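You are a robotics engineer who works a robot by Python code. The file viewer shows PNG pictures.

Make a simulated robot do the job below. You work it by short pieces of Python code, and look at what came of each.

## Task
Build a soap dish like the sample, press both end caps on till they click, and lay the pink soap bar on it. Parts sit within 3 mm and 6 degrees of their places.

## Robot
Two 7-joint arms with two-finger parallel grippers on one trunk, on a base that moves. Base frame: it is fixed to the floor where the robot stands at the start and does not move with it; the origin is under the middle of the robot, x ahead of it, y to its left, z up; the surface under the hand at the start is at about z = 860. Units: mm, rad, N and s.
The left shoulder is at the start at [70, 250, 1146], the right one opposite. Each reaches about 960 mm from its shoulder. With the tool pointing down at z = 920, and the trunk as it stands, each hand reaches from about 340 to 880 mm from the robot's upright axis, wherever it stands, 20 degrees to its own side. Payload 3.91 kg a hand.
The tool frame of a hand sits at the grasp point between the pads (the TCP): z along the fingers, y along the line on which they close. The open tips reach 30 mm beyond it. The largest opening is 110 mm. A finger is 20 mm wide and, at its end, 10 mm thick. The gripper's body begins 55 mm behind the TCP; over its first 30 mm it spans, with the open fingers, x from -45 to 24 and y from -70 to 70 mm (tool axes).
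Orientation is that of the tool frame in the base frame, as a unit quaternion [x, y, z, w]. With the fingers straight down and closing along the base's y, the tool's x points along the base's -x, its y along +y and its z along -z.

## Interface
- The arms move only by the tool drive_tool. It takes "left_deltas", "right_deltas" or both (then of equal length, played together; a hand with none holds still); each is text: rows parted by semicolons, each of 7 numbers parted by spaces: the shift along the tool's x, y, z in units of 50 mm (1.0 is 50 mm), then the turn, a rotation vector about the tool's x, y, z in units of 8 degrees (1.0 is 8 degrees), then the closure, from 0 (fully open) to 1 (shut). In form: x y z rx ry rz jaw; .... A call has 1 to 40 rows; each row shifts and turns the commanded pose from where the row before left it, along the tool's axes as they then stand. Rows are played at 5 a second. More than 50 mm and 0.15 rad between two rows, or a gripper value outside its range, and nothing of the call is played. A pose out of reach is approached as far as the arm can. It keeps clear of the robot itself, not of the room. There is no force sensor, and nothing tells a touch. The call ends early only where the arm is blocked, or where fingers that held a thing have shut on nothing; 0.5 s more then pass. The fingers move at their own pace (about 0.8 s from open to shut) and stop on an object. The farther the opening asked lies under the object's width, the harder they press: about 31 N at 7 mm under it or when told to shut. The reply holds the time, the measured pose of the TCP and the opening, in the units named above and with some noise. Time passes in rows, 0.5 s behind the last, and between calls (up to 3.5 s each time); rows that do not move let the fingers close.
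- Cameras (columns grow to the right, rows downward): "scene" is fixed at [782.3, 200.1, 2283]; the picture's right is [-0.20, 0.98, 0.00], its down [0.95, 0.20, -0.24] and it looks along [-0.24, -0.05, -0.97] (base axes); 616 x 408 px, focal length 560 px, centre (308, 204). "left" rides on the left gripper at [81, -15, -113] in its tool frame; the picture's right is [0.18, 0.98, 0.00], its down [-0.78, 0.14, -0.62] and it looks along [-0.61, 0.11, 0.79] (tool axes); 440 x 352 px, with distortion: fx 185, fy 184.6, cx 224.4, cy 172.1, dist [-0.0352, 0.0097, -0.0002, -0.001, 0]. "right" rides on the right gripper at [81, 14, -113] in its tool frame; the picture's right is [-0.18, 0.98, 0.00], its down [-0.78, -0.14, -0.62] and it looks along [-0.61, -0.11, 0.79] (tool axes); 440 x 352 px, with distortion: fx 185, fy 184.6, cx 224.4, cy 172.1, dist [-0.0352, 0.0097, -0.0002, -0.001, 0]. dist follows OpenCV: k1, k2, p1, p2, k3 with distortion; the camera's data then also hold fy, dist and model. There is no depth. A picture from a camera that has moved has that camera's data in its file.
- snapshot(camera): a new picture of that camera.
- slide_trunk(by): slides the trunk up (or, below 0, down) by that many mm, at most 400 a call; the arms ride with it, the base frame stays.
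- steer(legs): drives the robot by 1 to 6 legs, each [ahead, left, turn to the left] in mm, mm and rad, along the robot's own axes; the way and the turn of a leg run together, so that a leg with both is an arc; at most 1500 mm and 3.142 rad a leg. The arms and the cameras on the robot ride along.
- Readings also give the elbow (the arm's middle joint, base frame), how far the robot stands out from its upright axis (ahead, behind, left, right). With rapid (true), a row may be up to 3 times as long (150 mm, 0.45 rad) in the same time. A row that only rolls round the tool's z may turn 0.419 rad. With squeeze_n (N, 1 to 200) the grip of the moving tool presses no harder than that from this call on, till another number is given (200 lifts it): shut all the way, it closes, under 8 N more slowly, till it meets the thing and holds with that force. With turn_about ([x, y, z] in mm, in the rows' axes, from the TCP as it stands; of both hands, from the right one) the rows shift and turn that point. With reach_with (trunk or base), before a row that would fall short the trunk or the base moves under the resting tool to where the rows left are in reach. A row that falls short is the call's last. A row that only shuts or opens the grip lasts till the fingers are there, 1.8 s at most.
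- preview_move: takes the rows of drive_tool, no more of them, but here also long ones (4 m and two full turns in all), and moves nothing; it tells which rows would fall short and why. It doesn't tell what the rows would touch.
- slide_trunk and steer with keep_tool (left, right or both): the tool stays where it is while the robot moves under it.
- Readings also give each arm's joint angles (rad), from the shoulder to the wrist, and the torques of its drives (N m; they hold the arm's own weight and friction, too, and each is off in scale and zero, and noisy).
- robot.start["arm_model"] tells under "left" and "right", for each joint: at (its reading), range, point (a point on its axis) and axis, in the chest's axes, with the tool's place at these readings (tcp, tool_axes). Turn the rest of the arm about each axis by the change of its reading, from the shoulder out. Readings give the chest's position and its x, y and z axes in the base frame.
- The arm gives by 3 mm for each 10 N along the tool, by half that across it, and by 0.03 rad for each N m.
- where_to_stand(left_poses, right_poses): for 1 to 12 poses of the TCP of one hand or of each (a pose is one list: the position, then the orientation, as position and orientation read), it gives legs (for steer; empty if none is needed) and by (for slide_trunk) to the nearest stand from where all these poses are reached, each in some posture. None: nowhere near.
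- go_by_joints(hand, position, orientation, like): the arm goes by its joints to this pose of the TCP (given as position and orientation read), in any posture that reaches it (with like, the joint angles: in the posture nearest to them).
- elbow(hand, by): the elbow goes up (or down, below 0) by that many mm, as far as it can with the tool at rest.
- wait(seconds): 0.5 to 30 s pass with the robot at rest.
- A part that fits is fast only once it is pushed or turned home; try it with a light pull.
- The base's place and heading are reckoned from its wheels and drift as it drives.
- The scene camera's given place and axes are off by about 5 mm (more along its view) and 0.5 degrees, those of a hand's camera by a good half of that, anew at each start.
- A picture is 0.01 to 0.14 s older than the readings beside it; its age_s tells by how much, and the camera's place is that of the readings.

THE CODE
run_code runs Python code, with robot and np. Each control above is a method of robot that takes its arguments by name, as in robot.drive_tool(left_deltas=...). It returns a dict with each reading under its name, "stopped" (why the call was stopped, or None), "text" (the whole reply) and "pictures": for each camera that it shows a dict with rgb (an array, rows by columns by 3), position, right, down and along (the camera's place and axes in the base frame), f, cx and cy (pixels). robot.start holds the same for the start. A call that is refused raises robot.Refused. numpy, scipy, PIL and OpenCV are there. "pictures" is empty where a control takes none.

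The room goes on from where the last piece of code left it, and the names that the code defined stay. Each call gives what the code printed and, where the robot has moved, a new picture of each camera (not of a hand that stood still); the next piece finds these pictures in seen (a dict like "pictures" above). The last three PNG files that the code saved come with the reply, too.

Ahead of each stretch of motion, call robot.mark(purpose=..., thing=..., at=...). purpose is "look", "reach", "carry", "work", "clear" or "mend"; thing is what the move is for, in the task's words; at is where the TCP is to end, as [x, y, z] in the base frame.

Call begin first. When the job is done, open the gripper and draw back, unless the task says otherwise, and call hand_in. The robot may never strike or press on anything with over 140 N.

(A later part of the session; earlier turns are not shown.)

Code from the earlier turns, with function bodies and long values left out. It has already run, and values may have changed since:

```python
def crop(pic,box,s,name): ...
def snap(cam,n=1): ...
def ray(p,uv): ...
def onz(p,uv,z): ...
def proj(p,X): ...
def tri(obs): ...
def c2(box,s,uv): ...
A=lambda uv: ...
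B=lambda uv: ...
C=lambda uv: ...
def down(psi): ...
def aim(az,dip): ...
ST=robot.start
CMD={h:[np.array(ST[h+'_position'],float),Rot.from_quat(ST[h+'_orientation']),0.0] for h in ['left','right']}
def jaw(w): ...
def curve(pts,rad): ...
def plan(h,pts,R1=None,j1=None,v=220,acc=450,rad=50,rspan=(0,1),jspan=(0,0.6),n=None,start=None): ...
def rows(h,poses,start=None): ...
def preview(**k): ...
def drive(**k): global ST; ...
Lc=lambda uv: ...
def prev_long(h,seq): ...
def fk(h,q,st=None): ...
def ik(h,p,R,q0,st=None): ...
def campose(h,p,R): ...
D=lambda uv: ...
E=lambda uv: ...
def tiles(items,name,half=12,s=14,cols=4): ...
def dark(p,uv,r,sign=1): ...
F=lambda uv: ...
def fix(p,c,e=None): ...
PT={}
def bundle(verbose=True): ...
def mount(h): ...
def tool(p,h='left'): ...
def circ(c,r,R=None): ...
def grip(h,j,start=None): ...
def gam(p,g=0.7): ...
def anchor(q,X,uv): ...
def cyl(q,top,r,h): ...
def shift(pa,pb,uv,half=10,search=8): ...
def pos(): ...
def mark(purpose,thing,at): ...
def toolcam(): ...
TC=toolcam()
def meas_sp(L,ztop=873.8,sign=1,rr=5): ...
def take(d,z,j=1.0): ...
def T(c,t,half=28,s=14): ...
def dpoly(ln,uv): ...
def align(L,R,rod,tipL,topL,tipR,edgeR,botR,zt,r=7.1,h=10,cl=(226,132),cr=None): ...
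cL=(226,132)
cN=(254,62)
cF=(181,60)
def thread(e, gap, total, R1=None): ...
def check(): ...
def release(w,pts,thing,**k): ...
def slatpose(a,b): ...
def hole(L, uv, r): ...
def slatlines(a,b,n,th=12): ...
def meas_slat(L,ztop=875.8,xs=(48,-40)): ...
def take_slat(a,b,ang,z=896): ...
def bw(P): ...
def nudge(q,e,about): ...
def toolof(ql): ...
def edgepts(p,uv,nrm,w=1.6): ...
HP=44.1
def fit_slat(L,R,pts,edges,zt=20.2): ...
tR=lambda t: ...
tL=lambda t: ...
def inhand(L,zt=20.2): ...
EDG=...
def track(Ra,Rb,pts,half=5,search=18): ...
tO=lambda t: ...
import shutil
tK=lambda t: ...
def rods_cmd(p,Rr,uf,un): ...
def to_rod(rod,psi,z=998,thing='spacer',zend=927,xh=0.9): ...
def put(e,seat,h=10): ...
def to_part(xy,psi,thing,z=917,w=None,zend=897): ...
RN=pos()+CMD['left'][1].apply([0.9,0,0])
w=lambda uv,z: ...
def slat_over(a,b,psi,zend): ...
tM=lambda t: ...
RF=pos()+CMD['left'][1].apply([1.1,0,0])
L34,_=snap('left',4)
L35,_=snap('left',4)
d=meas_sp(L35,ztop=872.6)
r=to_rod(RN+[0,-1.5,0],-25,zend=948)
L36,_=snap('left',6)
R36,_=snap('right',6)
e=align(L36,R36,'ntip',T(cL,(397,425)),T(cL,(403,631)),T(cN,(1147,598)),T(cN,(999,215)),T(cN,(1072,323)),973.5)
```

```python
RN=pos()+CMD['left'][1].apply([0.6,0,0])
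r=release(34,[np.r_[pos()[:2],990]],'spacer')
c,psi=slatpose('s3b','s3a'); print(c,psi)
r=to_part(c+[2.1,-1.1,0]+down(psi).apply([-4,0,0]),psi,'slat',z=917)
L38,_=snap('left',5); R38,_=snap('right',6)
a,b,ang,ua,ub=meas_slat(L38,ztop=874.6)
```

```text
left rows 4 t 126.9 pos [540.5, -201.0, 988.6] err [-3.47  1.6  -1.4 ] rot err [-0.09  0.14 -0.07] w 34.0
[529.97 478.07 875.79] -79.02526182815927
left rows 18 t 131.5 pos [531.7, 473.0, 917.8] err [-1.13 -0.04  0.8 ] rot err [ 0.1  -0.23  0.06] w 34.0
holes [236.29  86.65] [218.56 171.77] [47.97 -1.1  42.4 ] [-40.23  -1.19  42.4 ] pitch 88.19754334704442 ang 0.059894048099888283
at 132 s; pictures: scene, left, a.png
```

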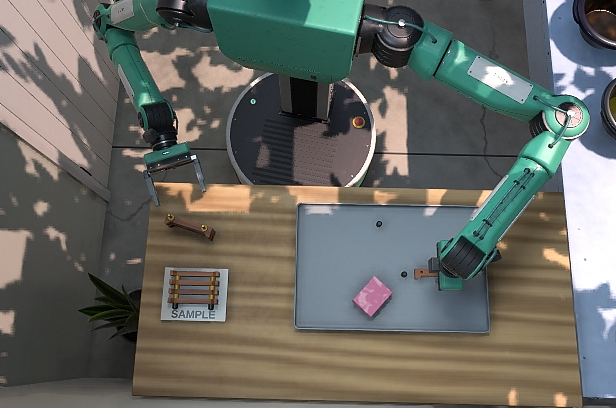

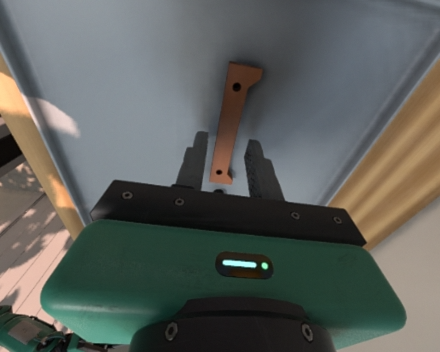

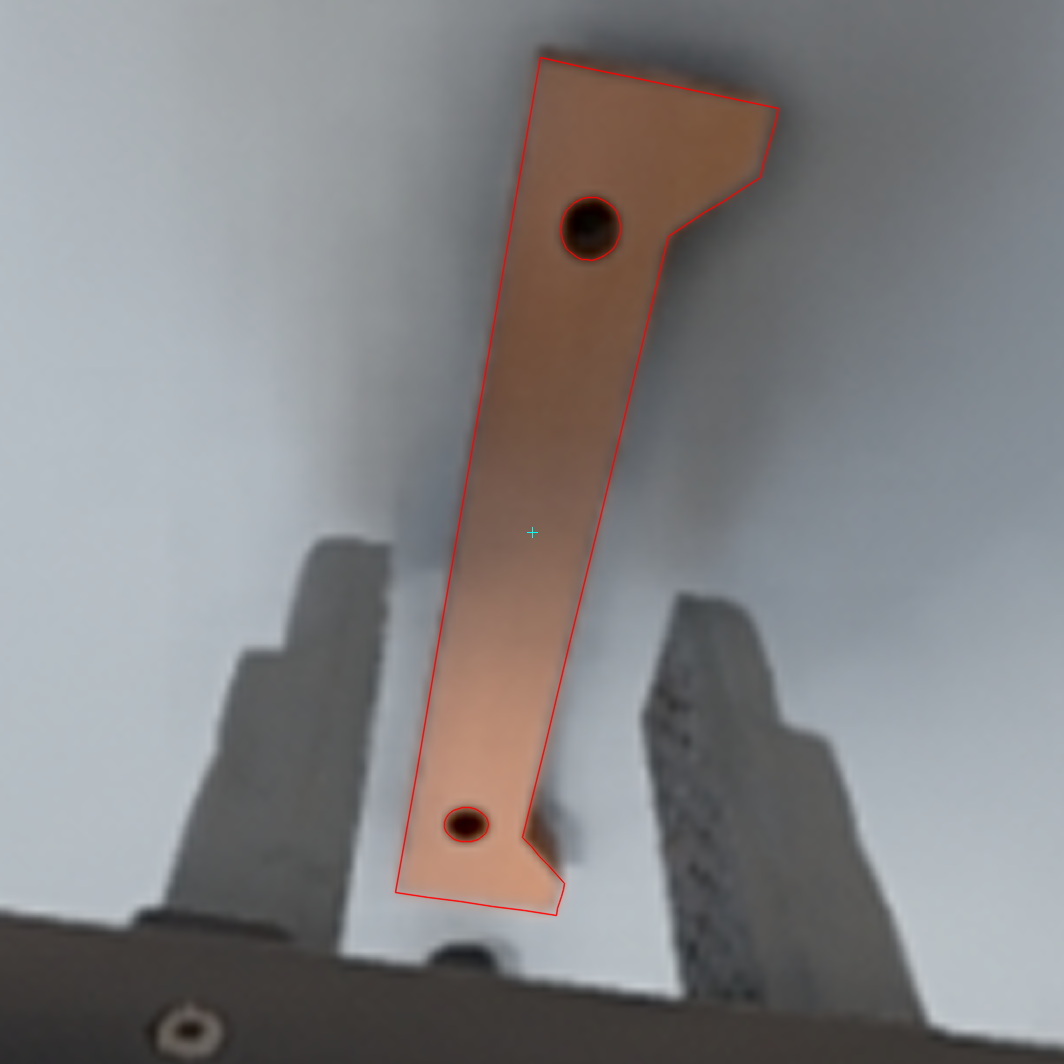

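```python
r=take_slat(a,b,ang,z=895.6)
L39,_=snap('left',4); ua,ub=inhand(L39); a=onz(TC,ua,21); b=onz(TC,ub,21); print(a,b)
assert 14<r['left_gripper_width']<20 and abs(a[1])<1.5 and abs(b[1])<1.5
r=slat_over(a,b,-96.05,958)
L40,_=snap('left',6); R40,_=snap('right',6)
tiles([(gam(L40),(238,90))],'a.png',half=45,s=10)
tiles([(gam(R40),(222,95))],'b.png',half=70,s=8)
```

```text
left rows 5 t 133.1 pos [529.6, 473.8, 896.8] err [-2.13  1.1   1.2 ] rot err [ 0.02 -0.16  0.12] w 16.9
[47.75 -0.64 21.  ] [-40.18  -0.22  21.  ]
[ 548.55 -162.16  988.  ]
left rows 19 t 138.1 pos [546.6, -159.9, 987.9] err [-1.95  2.26 -0.1 ] rot err [-0.08  0.09  0.21] w 16.9
at 138 s; pictures: scene, left, a.png, b.png
```

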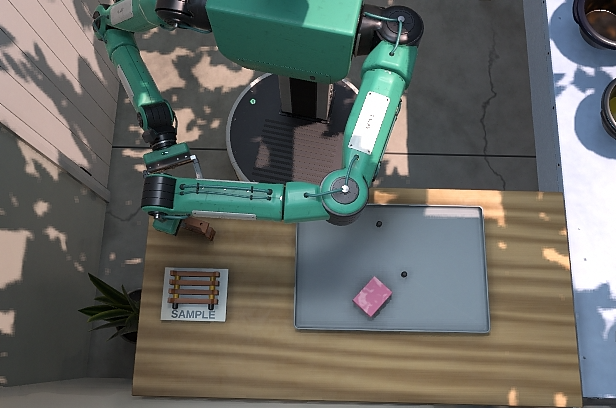

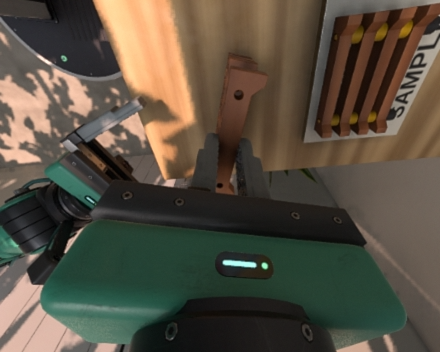

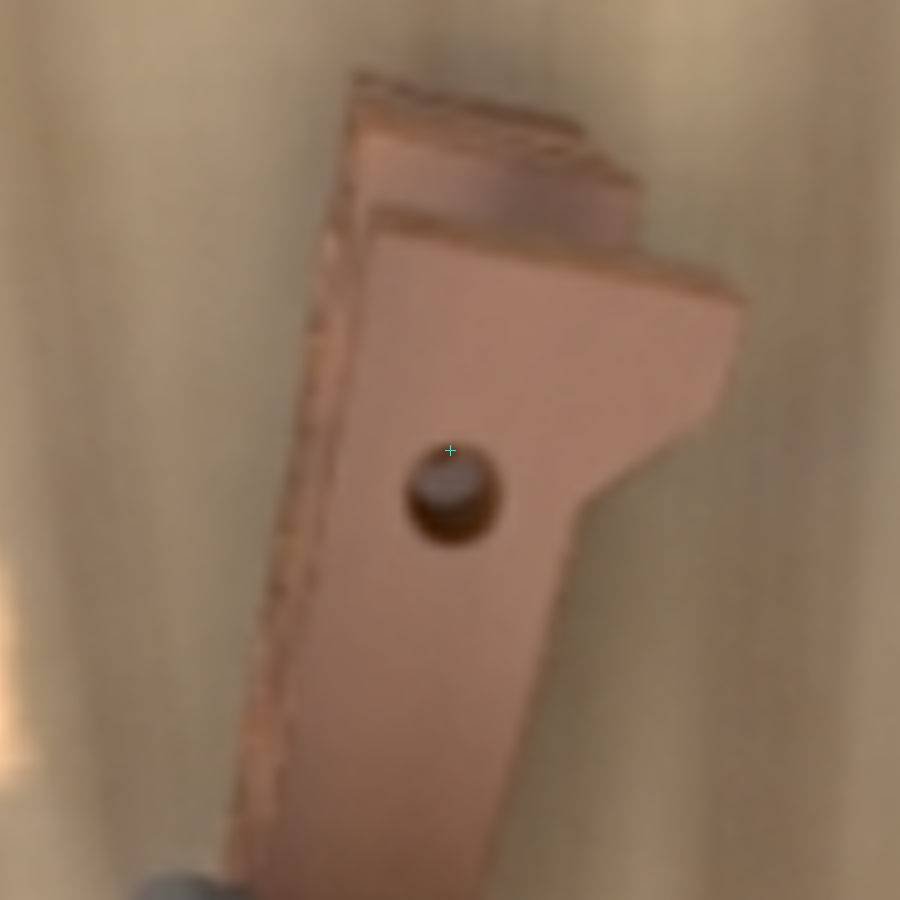

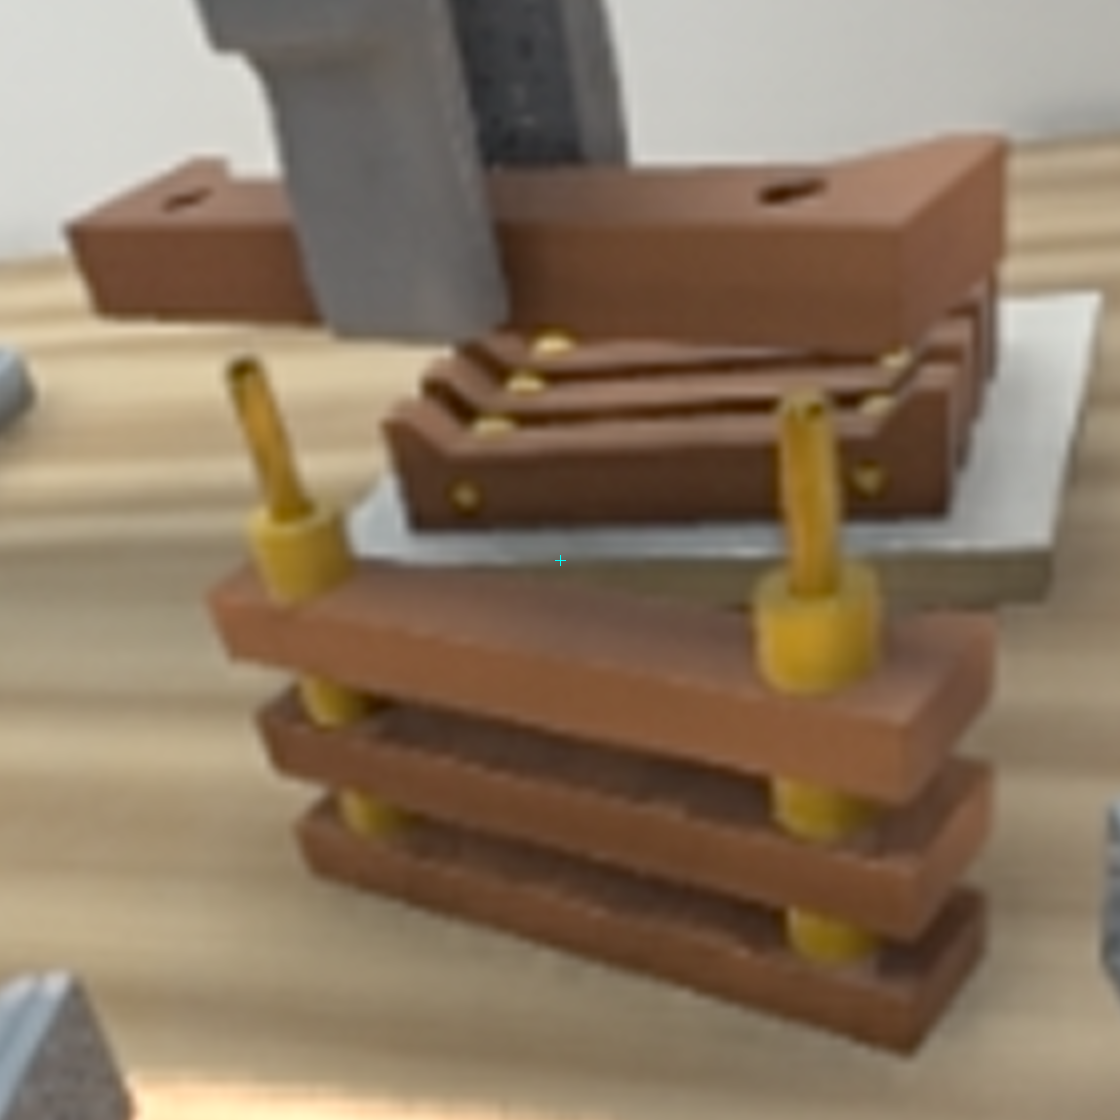

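```python
ua,ub=inhand(L40); print(ua,tM((453,494)))
pts=[('L','h',[HP,0,0],tM((453,494)),.3),('L','h',[-HP,0,0],ub,.3),
 ('R','h',[HP,0,0],tR((186,200)),.5),('R','h',[-HP,0,0],tR((792,191)),.5),('R','h',[60,-9,0],tR((65,230)),.7),('R','h',[-60,-9,0],tR((899,226)),.7),
 ('R','b',[HP,0,74.2],tR((246,374)),.4),('R','b',[-HP,0,74.2],tR((804,417)),.4),('R','b',[60,-9,0],tR((294,827)),.7),('R','b',[-60,-9,0],tR((914,1001)),.7),
 ('R','b',[60,-9,44],tR((206,597)),1),('R','b',[-60,-9,44],tR((906,727)),1),
 ('L','b',[60,-9,-12],tM((355,71)),.6),('L','b',[60,17.2,44],tM((642,189)),1)]
e,Rz=fit_slat(L40,R40,pts,[x for x in EDG if x[2]!=[-22,-9,-12] and x[2]!=[50,-9,0]],zt=21)
assert np.linalg.norm(e[:2])<1.5 and Rz.magnitude()<0.015
shutil.copy('a.png','b.png')
r=drive(left=thread([e[0]-0.3,e[1]],e[2]-3,943.4+e[2]-923.2-0.3,Rz*CMD['left'][1]))
L41,R41=check(); SLATCMD=(pos(),CMD['left'][1]); print(pos())
```

```text
[238.15  94.85] [238.3  94.4]
x [ 0.73  0.66 -0.33  0.   -0.02  0.26 -0.3   1.12 -0.27  0.03  0.03  0.16 -0.35 -0.49  0.45  0.01  0.06 -0.54]
pts [[-0.3, -0.1], [-0.0, -0.0], [0.4, -0.1], [-0.0, 0.1], [-0.5, -0.6], [-0.1, -0.3], [0.1, 0.2], [0.1, 0.1], [-0.4, -0.4], [-0.4, -0.4], [-0.4, -0.5], [-0.0, -0.7], [-0.7, -0.3], [-0.1, 0.2]]
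edges [('L', 'b', 0.01), ('L', 'b', 0.07), ('L', 'h', -0.06), ('L', 'h', -0.42), ('R', 'h', -0.11), ('R', 'h', 0.05), ('R', 'h', -0.06), ('R', 'b', 0.07), ('R', 'b', -0.04), ('R', 'b', -0.1)]
hole-tip far [ 0.19  0.32 10.1 ] near [ 1.11  0.23 10.14]
turn -0.604342581746721 e [ 0.69  0.28 10.12]
left rows 10 t 140.6 pos [545.4, -161.3, 958.1] err [-2.76  1.14  0.12] rot err [ 0.09  0.08 -0.15] w 16.9
[ 548.16 -162.44  957.98]
at 141 s; pictures: scene, left, b.png, a.png
```

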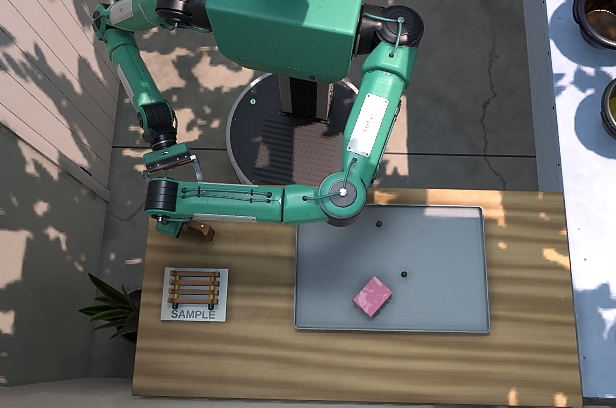

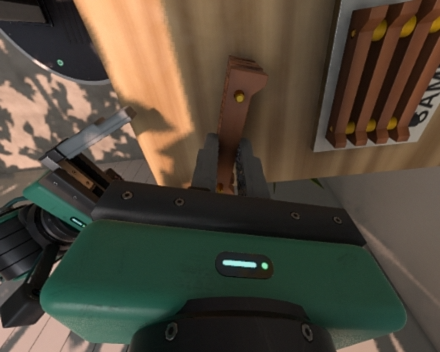

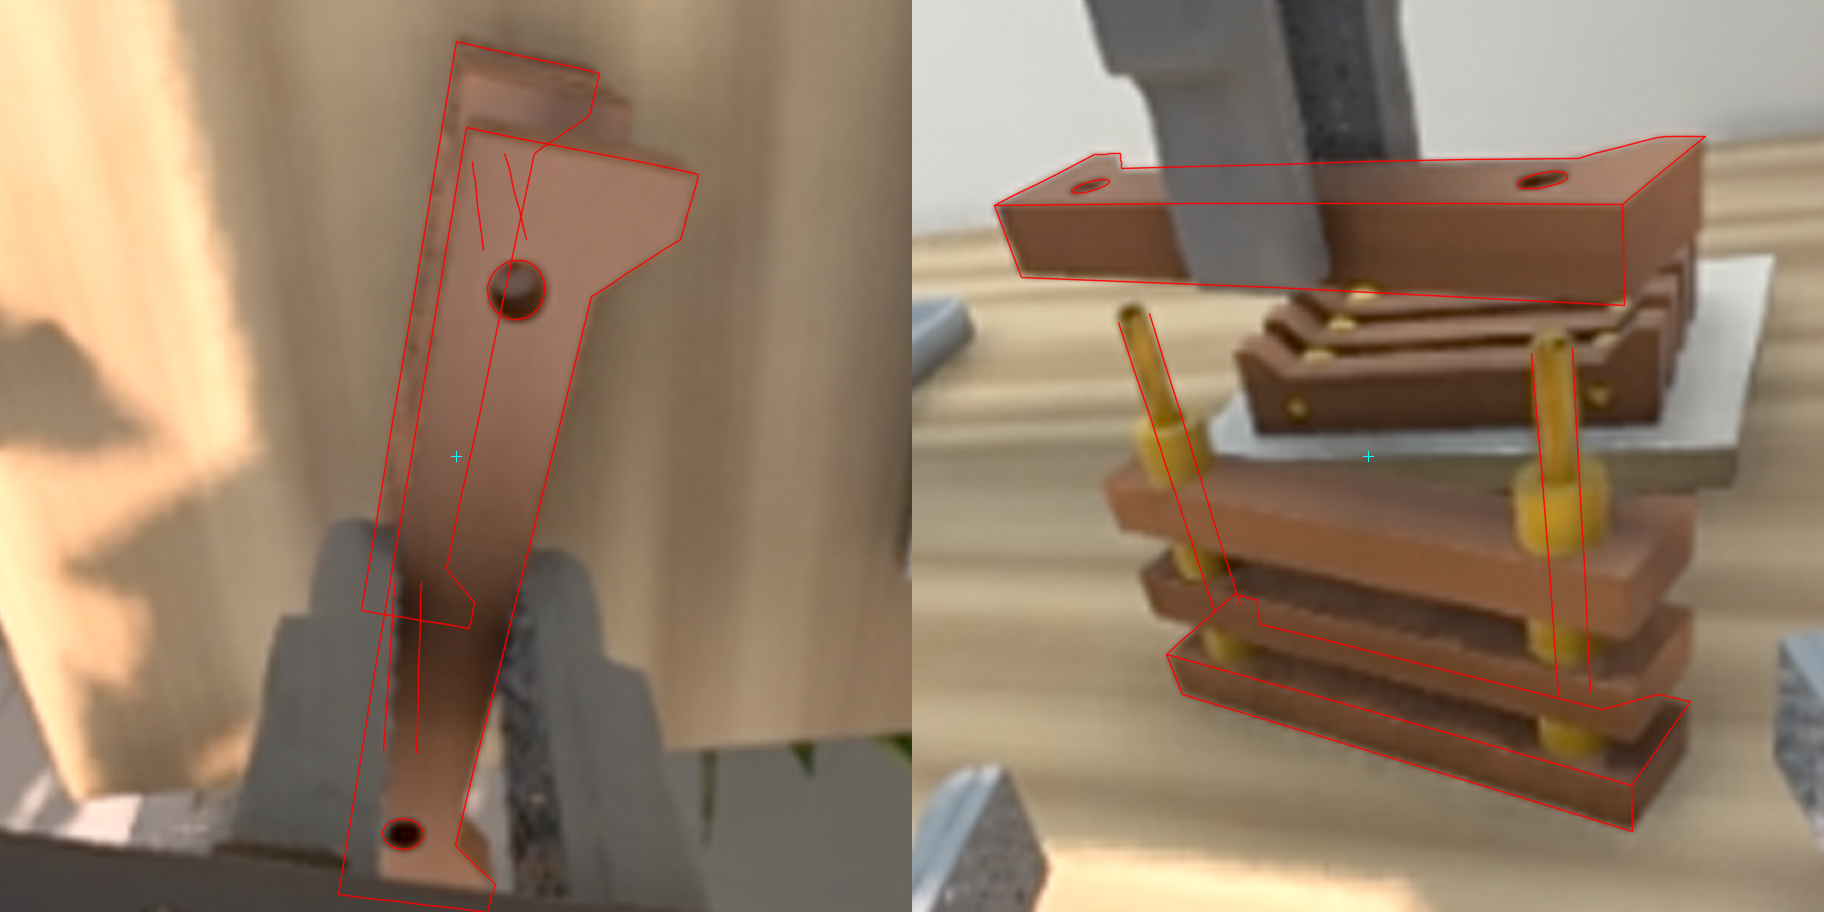

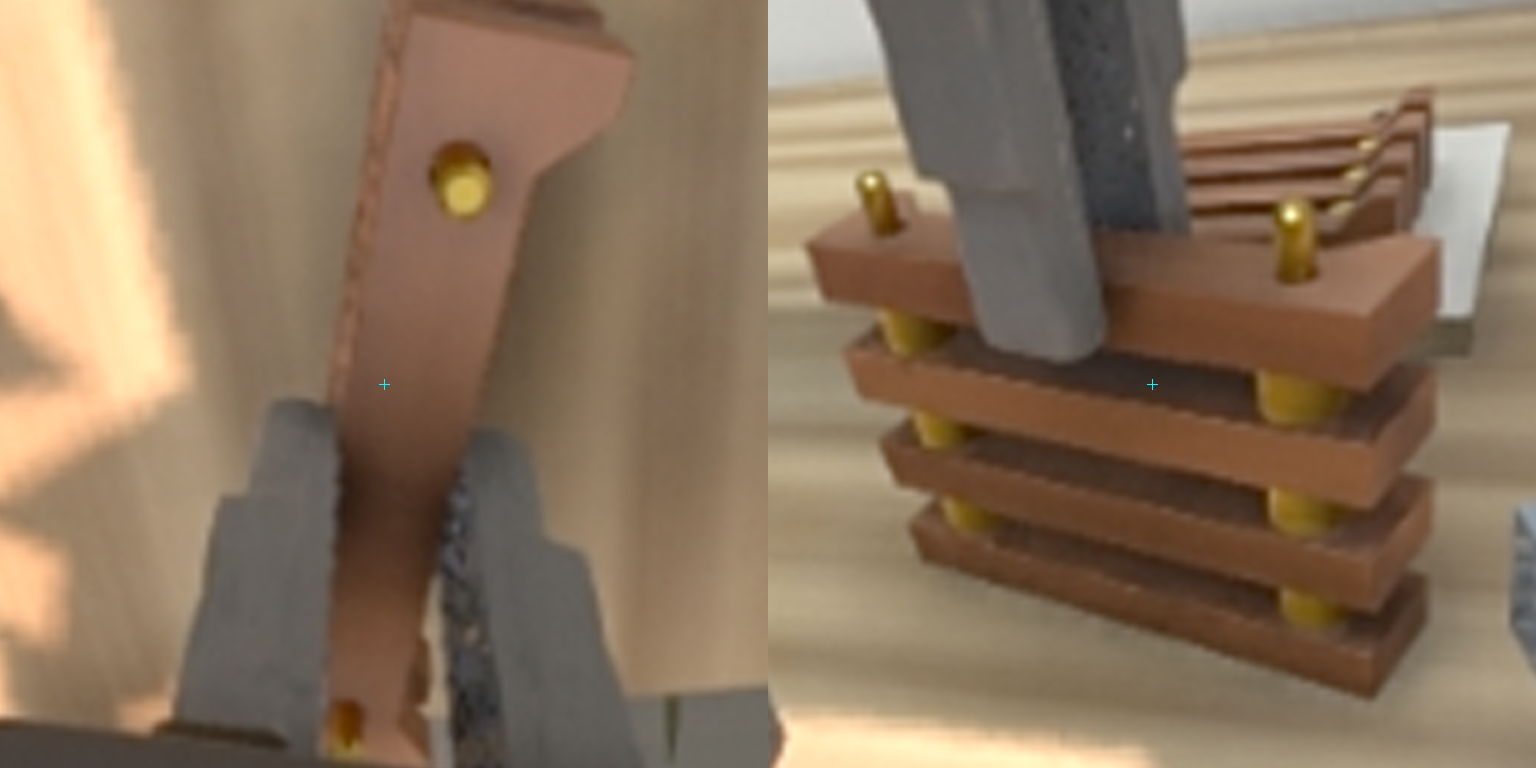

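```python
r=release(30,[np.r_[pos()[:2],990]],'slat')
L42,R42=check(); shutil.copy('a.png','b.png'); P42=(pos(),CMD['left'][1])
r=to_part(PT['cap2']+[2,-1,0],-90,'end cap',z=920)
L43,_=snap('left',6)
X=np.array([0,0,920.8-877.4]); cC=proj(TC,X)
tiles([(gam(L43),cC),(gam(L43),cC,proj(TC,circ(X,4.2)),proj(TC,circ(X+[0,0,2.5],6.8)),proj(TC,circ(X+[0,0,14],6.8)))],'a.png',half=28,s=14)
```

```text
left rows 4 t 142.0 pos [545.5, -162.1, 989.0] err [-2.66  0.34 -1.  ] rot err [ 0.09  0.24 -0.15] w 29.9
left rows 16 t 146.2 pos [553.5, 393.9, 920.8] err [-1.12  1.84  0.8 ] rot err [-0.08  0.41 -0.16] w 29.9
at 146 s; pictures: scene, left, b.png, a.png
```

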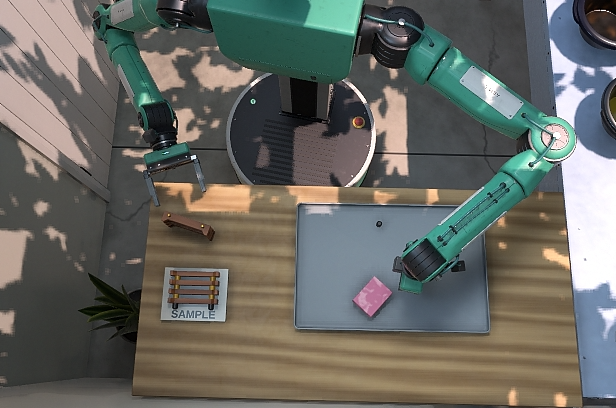

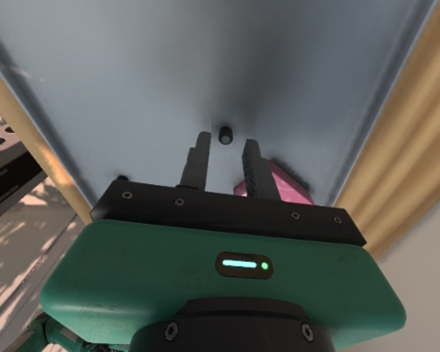

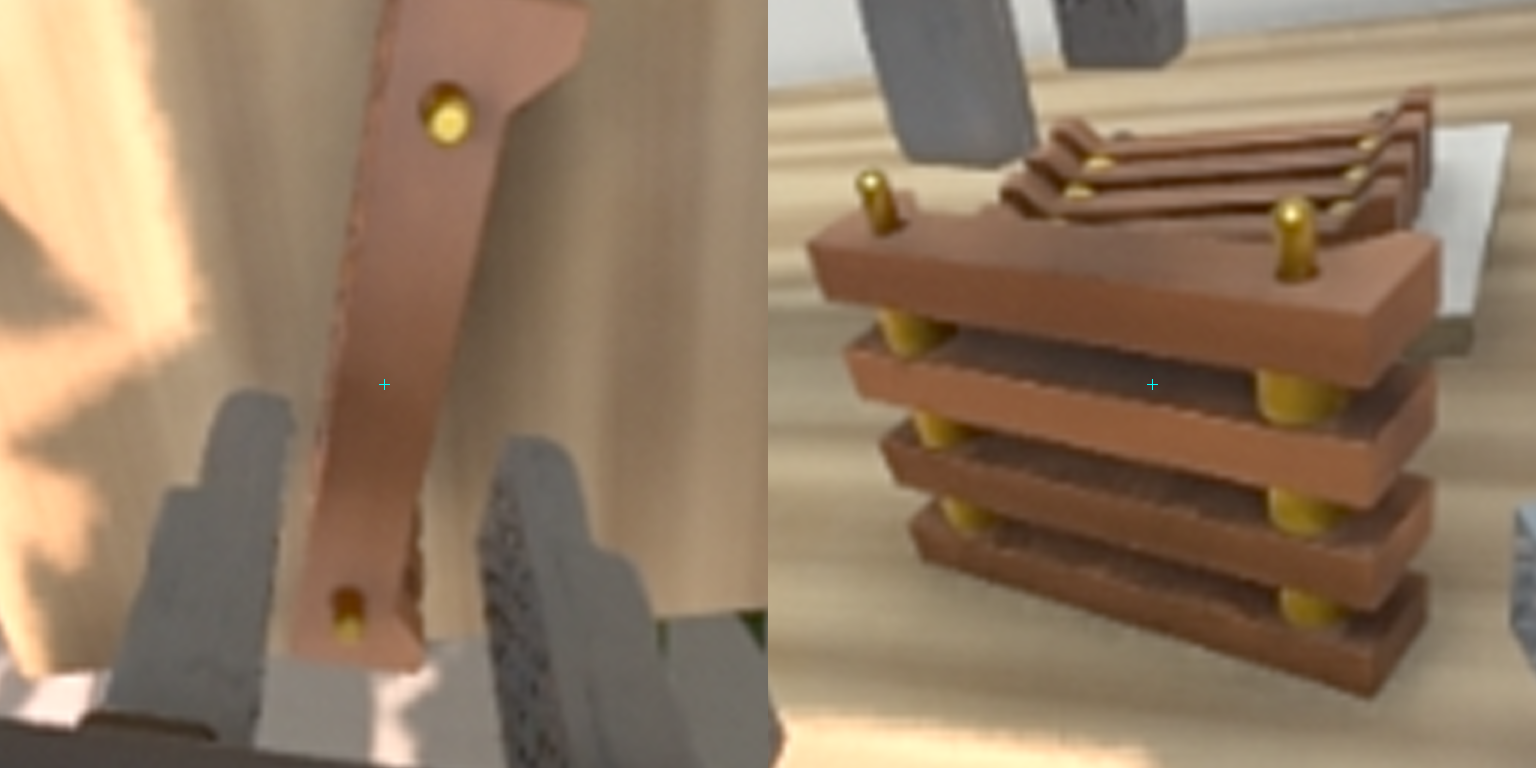

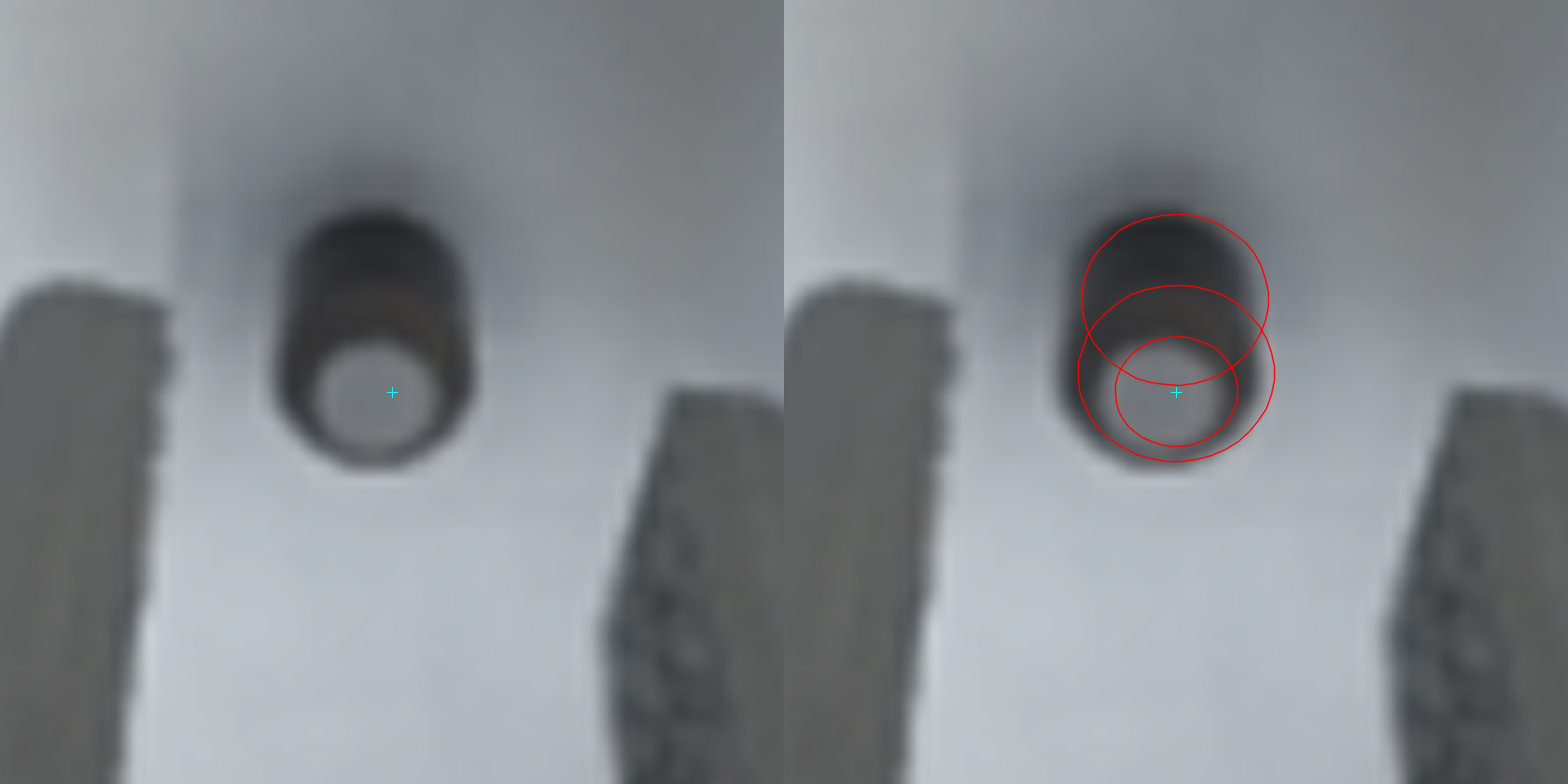

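```python
X=onz(TC,T(cC,(377,396)),920.8-878.6); print(X); d=CMD['left'][1].apply([X[0],X[1],0])
f_,n_=rods_cmd(*P42,tK((448,120)),tK((348,627))); print(RF,RN)
r=take(d,897)
L44,_=snap('left',4); u=dark(L44,proj(TC,[0.9,0,19]),5,-1); print(u,onz(TC,u,19))
assert 9<r['left_gripper_width']<16
RF=np.array([553.0,-115.0,0]); RN=np.array([543.2,-203.0,0])
r=to_rod(RF,-96,thing='end cap',zend=969)
L45,_=snap('left',6); R45,_=snap('right',6)
tiles([(gam(L45),cL),(gam(R45),cF)],'a.png',half=28,s=14)
```

```text
[ 0.14 -1.07 42.2 ]
far [ 553.2 -115.1  943.4] near [ 543.87 -203.65  943.4 ] 89.04574294644614
[ 553.62 -114.35  946.98] [ 543.42 -202.35  950.05]
left rows 5 t 147.8 pos [552.1, 393.0, 899.6] err [-1.45  1.7   2.6 ] rot err [ 0.   -0.16 -0.16] w 12.9
[224.84 169.03] [-17.9    1.63  19.  ]
every row is in reach
left rows 16 t 152.2 pos [550.4, -114.6, 997.6] err [-2.51  1.3  -0.4 ] rot err [0.1  0.4  0.16] w 12.9
at 152 s; pictures: scene, left, a.png
```

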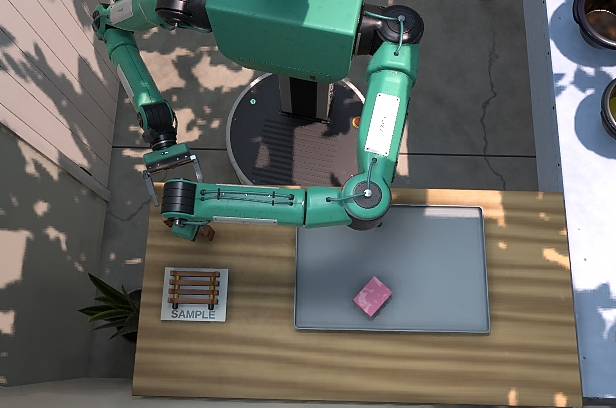

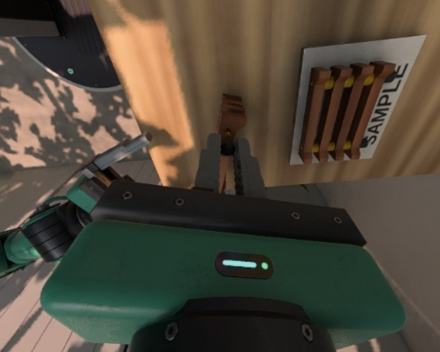

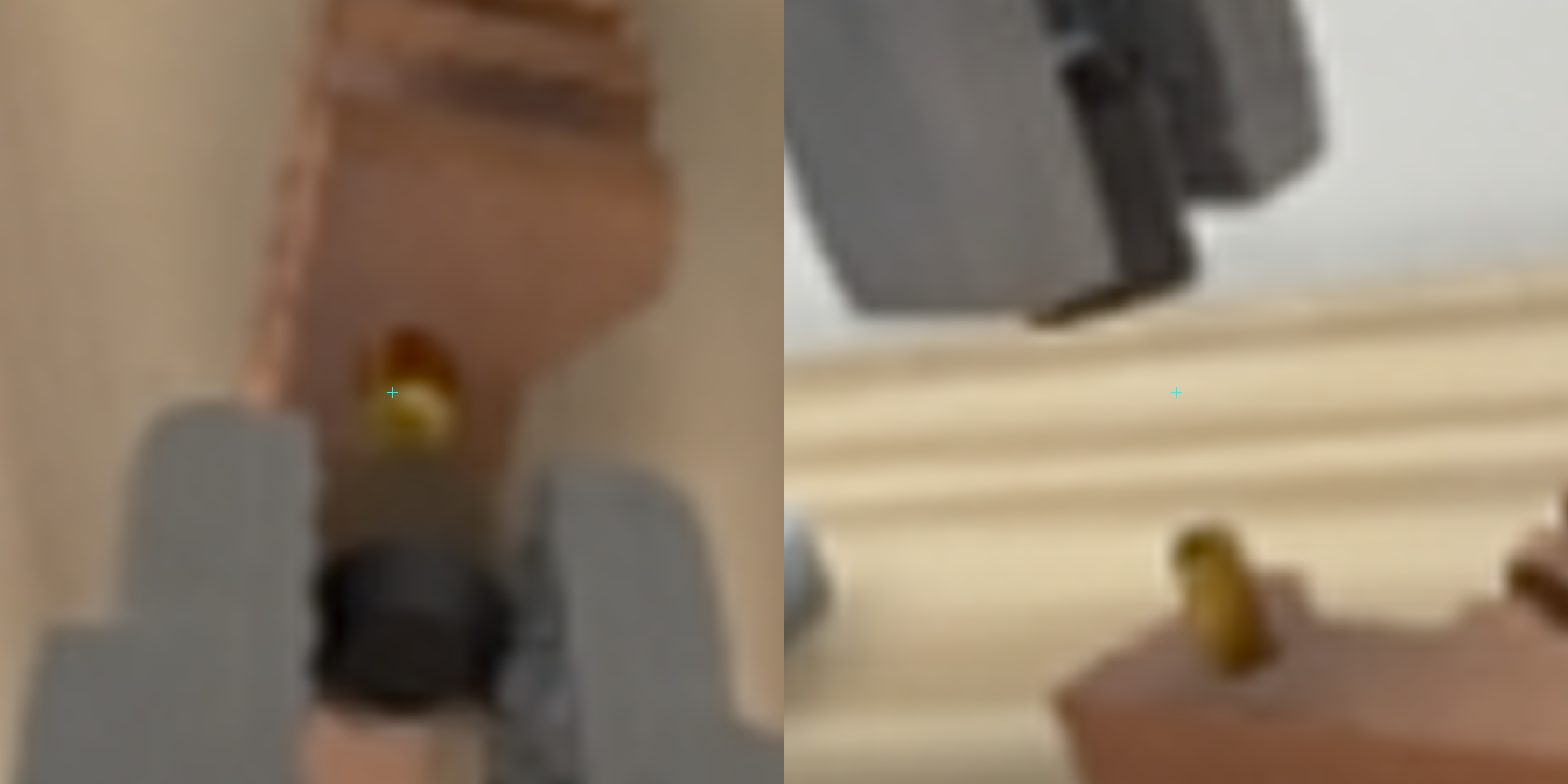

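```python
e=align(L45,R45,'ftip',T(cL,(410,417)),T(cL,(407,628)),T(cF,(1210,557)),T(cF,(1190,240)),T(cF,(1140,304)),974.5,r=7,h=11.5)
print(ST['left_joint torques'])
```

```text
left only [-0.45  1.05 31.1 ]
both [-0.45  1.1  31.28] res [ 0.04  0.09 -0.11 -0.15  0.18] top z 974.6777882561186
[25.08, 0.34, 7.74, -0.48, -0.04, -0.04, 0.24]
at 152 s; pictures: a.png
```

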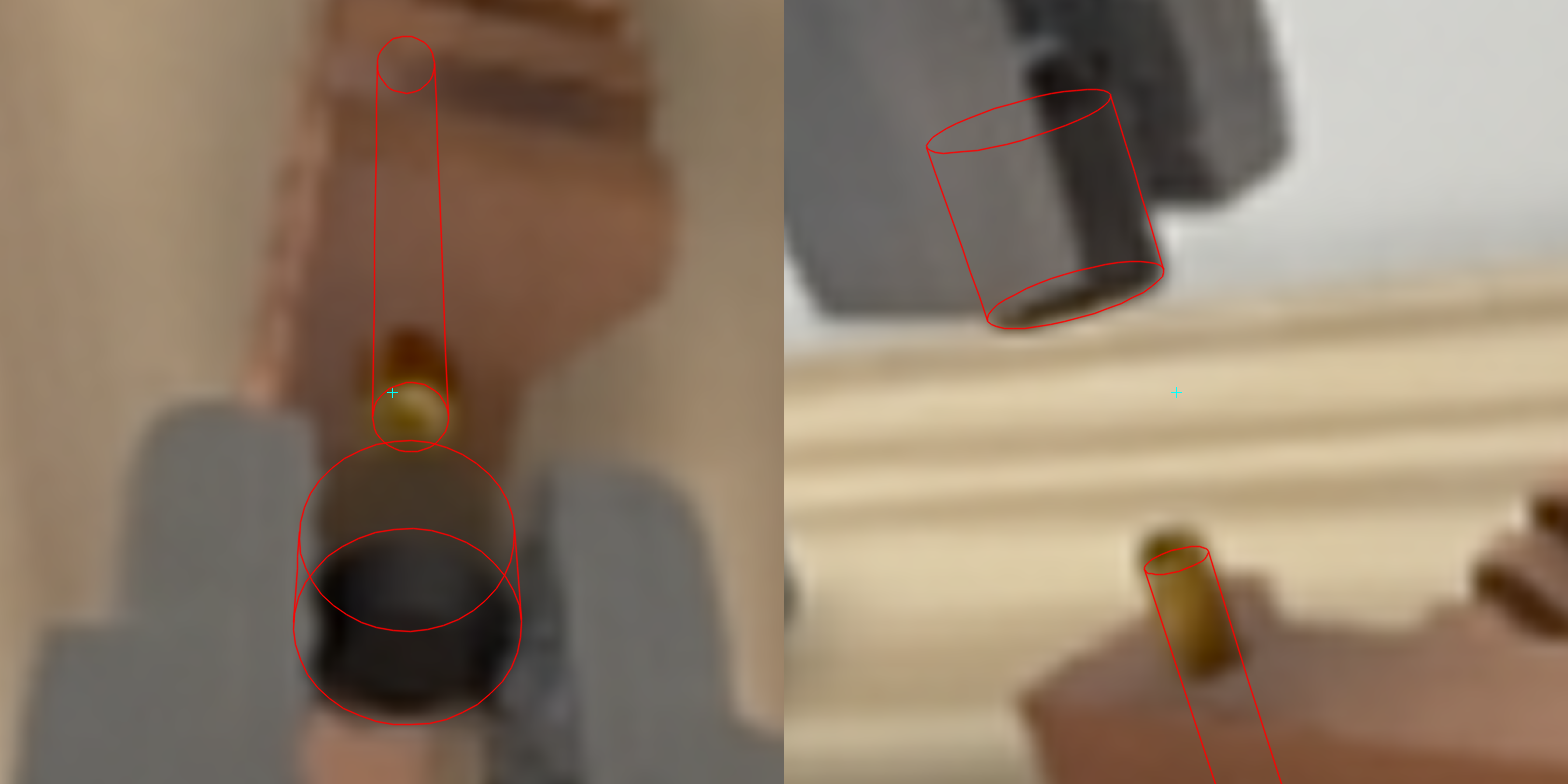

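```python
p,Rr,j=CMD['left']
ps=[(p+[-e[0]*w_,-e[1]*w_,-z],Rr,j) for w_,z in [(.35,2.5),(.8,7.5),(1,12),(1,15.5),(1,18.5),(1,21.5),(1,24.5),(1,27),(1,28)]]
r=drive(left=ps); print(r['left_joint torques'])
def look_cap(c,name='a.png'):
    L,_=snap('left',4); R,_=snap('right',6)
    tiles([(gam(L),cL),(gam(R),c)],name,half=28,s=14); return L,R
L46,R46=look_cap((186,72))
```

```text
left rows 9 t 154.2 pos [550.9, -116.1, 972.3] err [-2.46  0.9   2.3 ] rot err [0.1  0.4  0.16] w 12.9
[22.09, -0.48, 6.39, -1.39, -0.25, 0.17, 0.14]
at 154 s; pictures: scene, left, a.png
```

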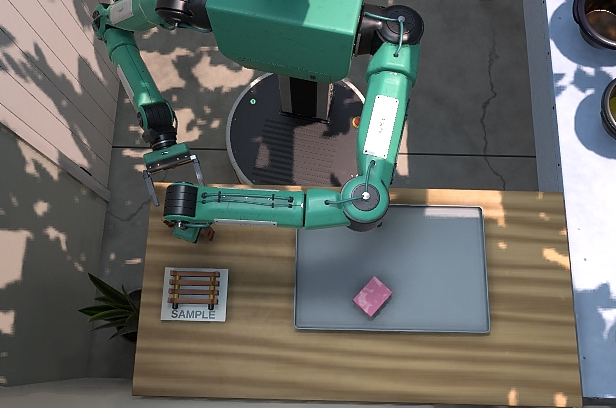

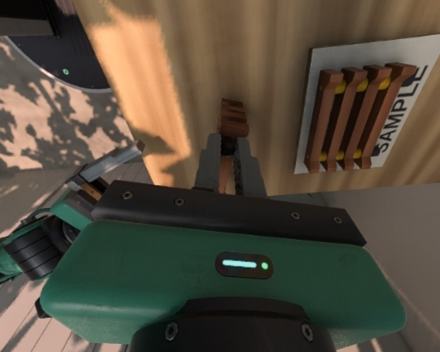

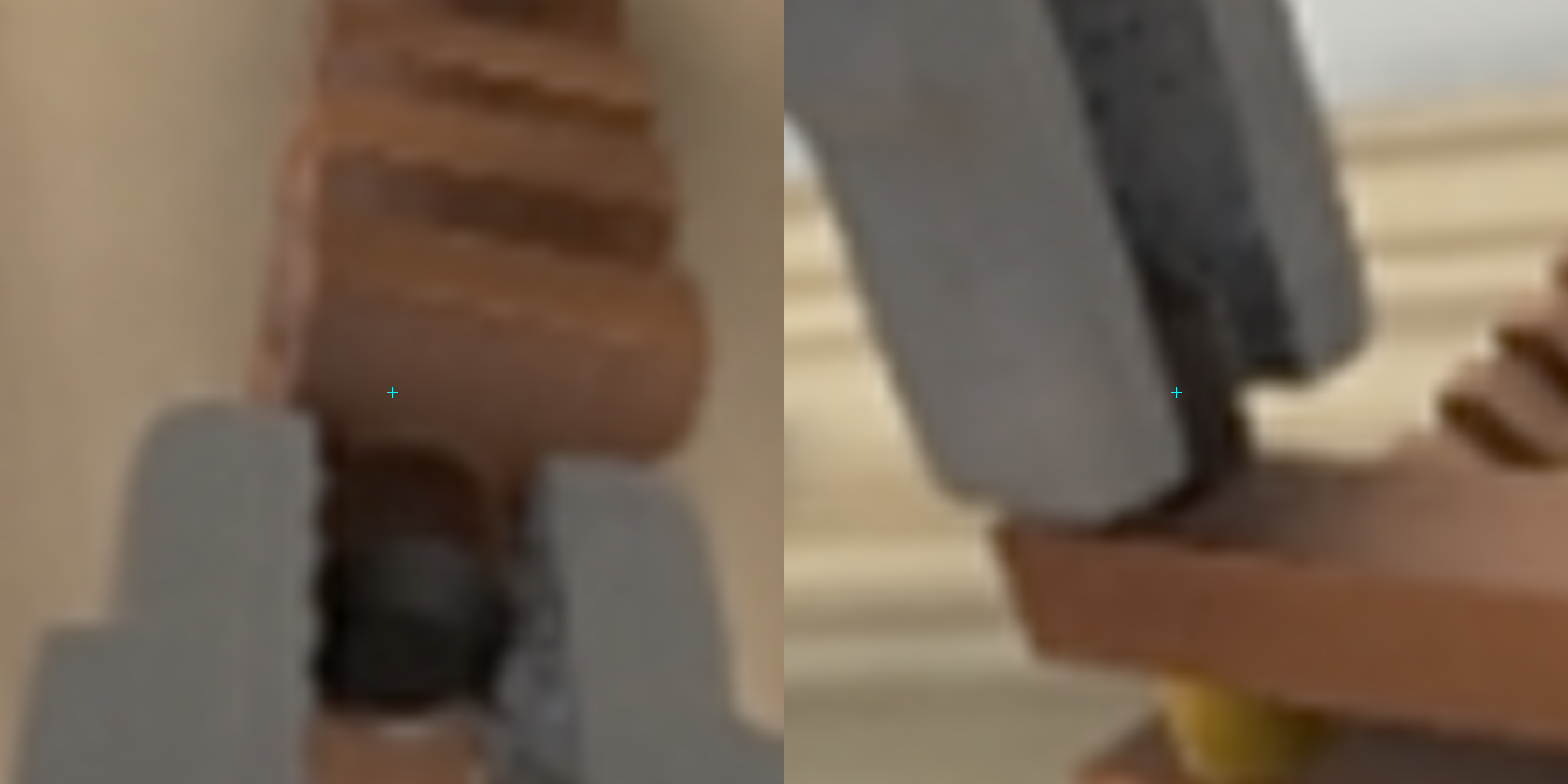

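```python
mark('work','end cap',np.r_[pos()[:2],969])
p,Rr,j=CMD['left']
r=drive(left=[(p+[0,0,-z],Rr,j) for z in (2,4,6,7.5)]); print(r['left_joint torques'])
L47,R47=look_cap((186,72))
print('finger',shift(R46,R47,(171,78),5),'slat',shift(R46,R47,(180,91),4),'cap in hand',shift(L46,L47,(227,152),4,3),'sample',shift(R46,R47,(275,90),6))
```

```text
left rows 4 t 155.2 pos [551.1, -115.1, 972.3] err [-2.26  1.9   9.8 ] rot err [-0.07  0.25  0.16] w 12.9
[16.08, -1.48, 2.59, -1.37, -0.36, 0.76, 0.07]
finger (array([0.5 , 0.83]), 0.9801939129829407) slat (array([0.5, 0. ]), 0.995956540107727) cap in hand (array([0., 0.]), 0.9961827397346497) sample (array([0.33, 0.33]), 0.9965156316757202)
at 155 s; pictures: scene, a.png
```

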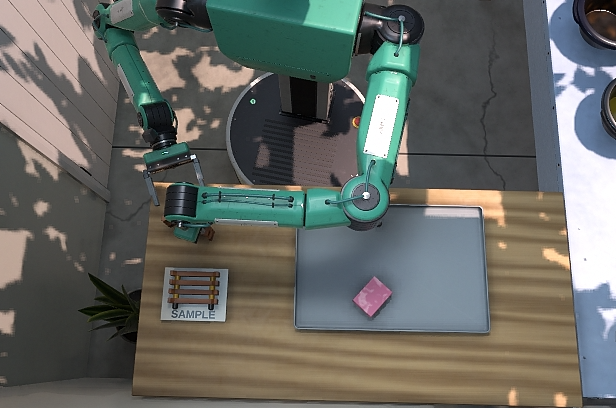

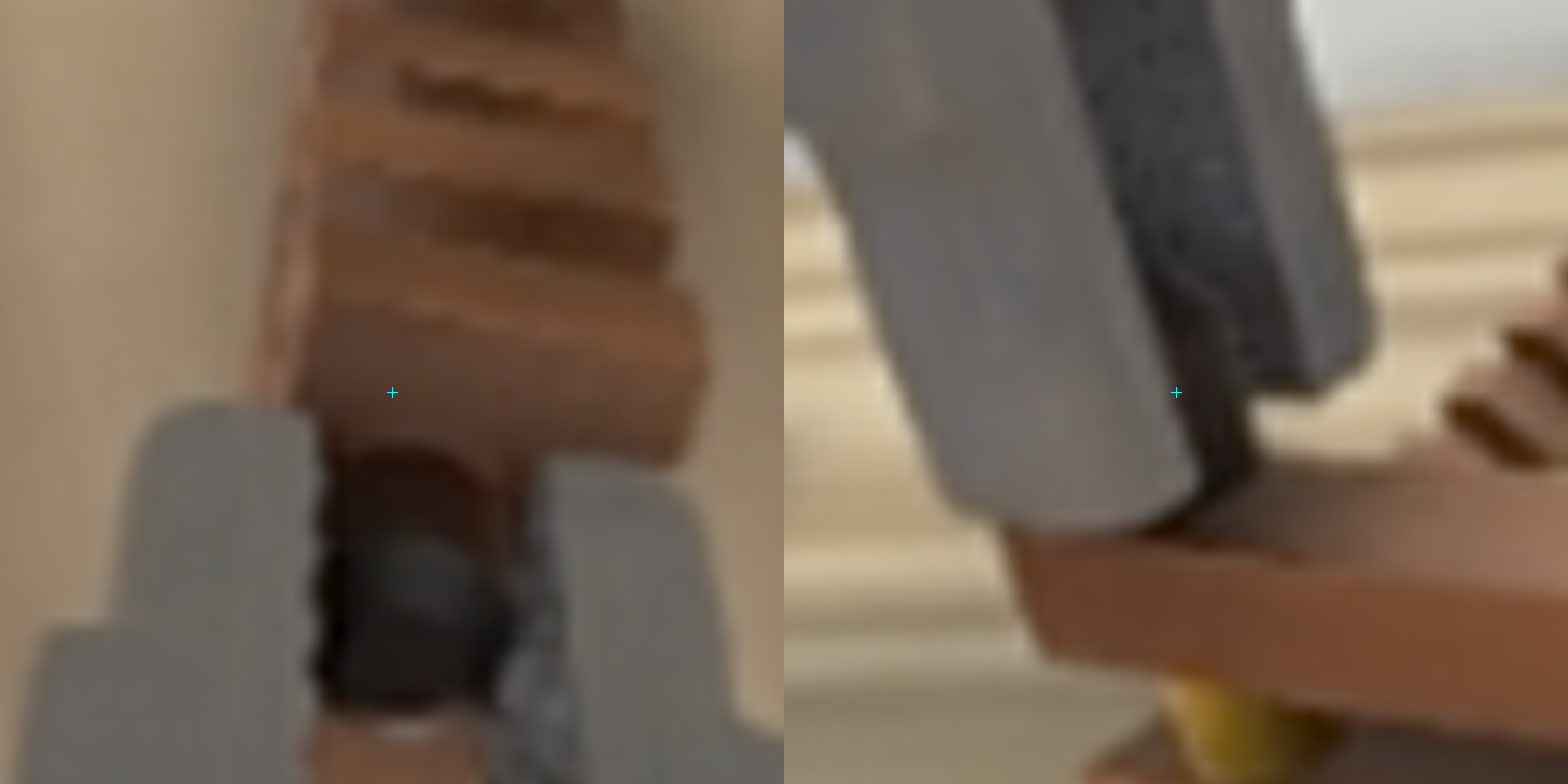

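```python
qr=anchor(fix(R45,'right'),PT['ftip'],T(cF,(1210,557)))
def z_on_axis(q,uv,xy):
    d=ray(q,uv)[0]; t=((xy-q['position'][:2])@d[:2])/(d[:2]@d[:2]); return q['position'][2]+t*d[2]
print('slat top',z_on_axis(qr,T(cF,(1243,658)),PT['ftip'][:2]))
sh,_=shift(R45,R47,(200,100),8,3); print(sh)
q47=anchor(fix(R47,'right'),PT['ftip'],T(cF,(1210,557))+sh)
print([tool(x)[0] for x in (L45,L46,L47)])
def strong(p):
    q=dict(p); q['rgb']=255*np.clip(p['rgb']/255*2.6,0,1)**0.7; return q
c=(186,72); top=np.r_[PT['ftip'][:2],935.3+11.5]
tiles([(strong(R45),(180,48)),(strong(R47),c),(strong(R47),c,*cyl(q47,top,7,11.5))],'a.png',half=18,s=16)
tiles([(strong(L45),(230,132)),(strong(L47),(230,132))],'b.png',half=28,s=14)
```

```text
slat top 935.2227278680364
[0.83 0.17]
[array([ 550.66, -114.25,  996.92]), array([ 550.88, -117.18,  971.97]), array([ 551.49, -115.71,  971.32])]
at 155 s; pictures: a.png, b.png
```

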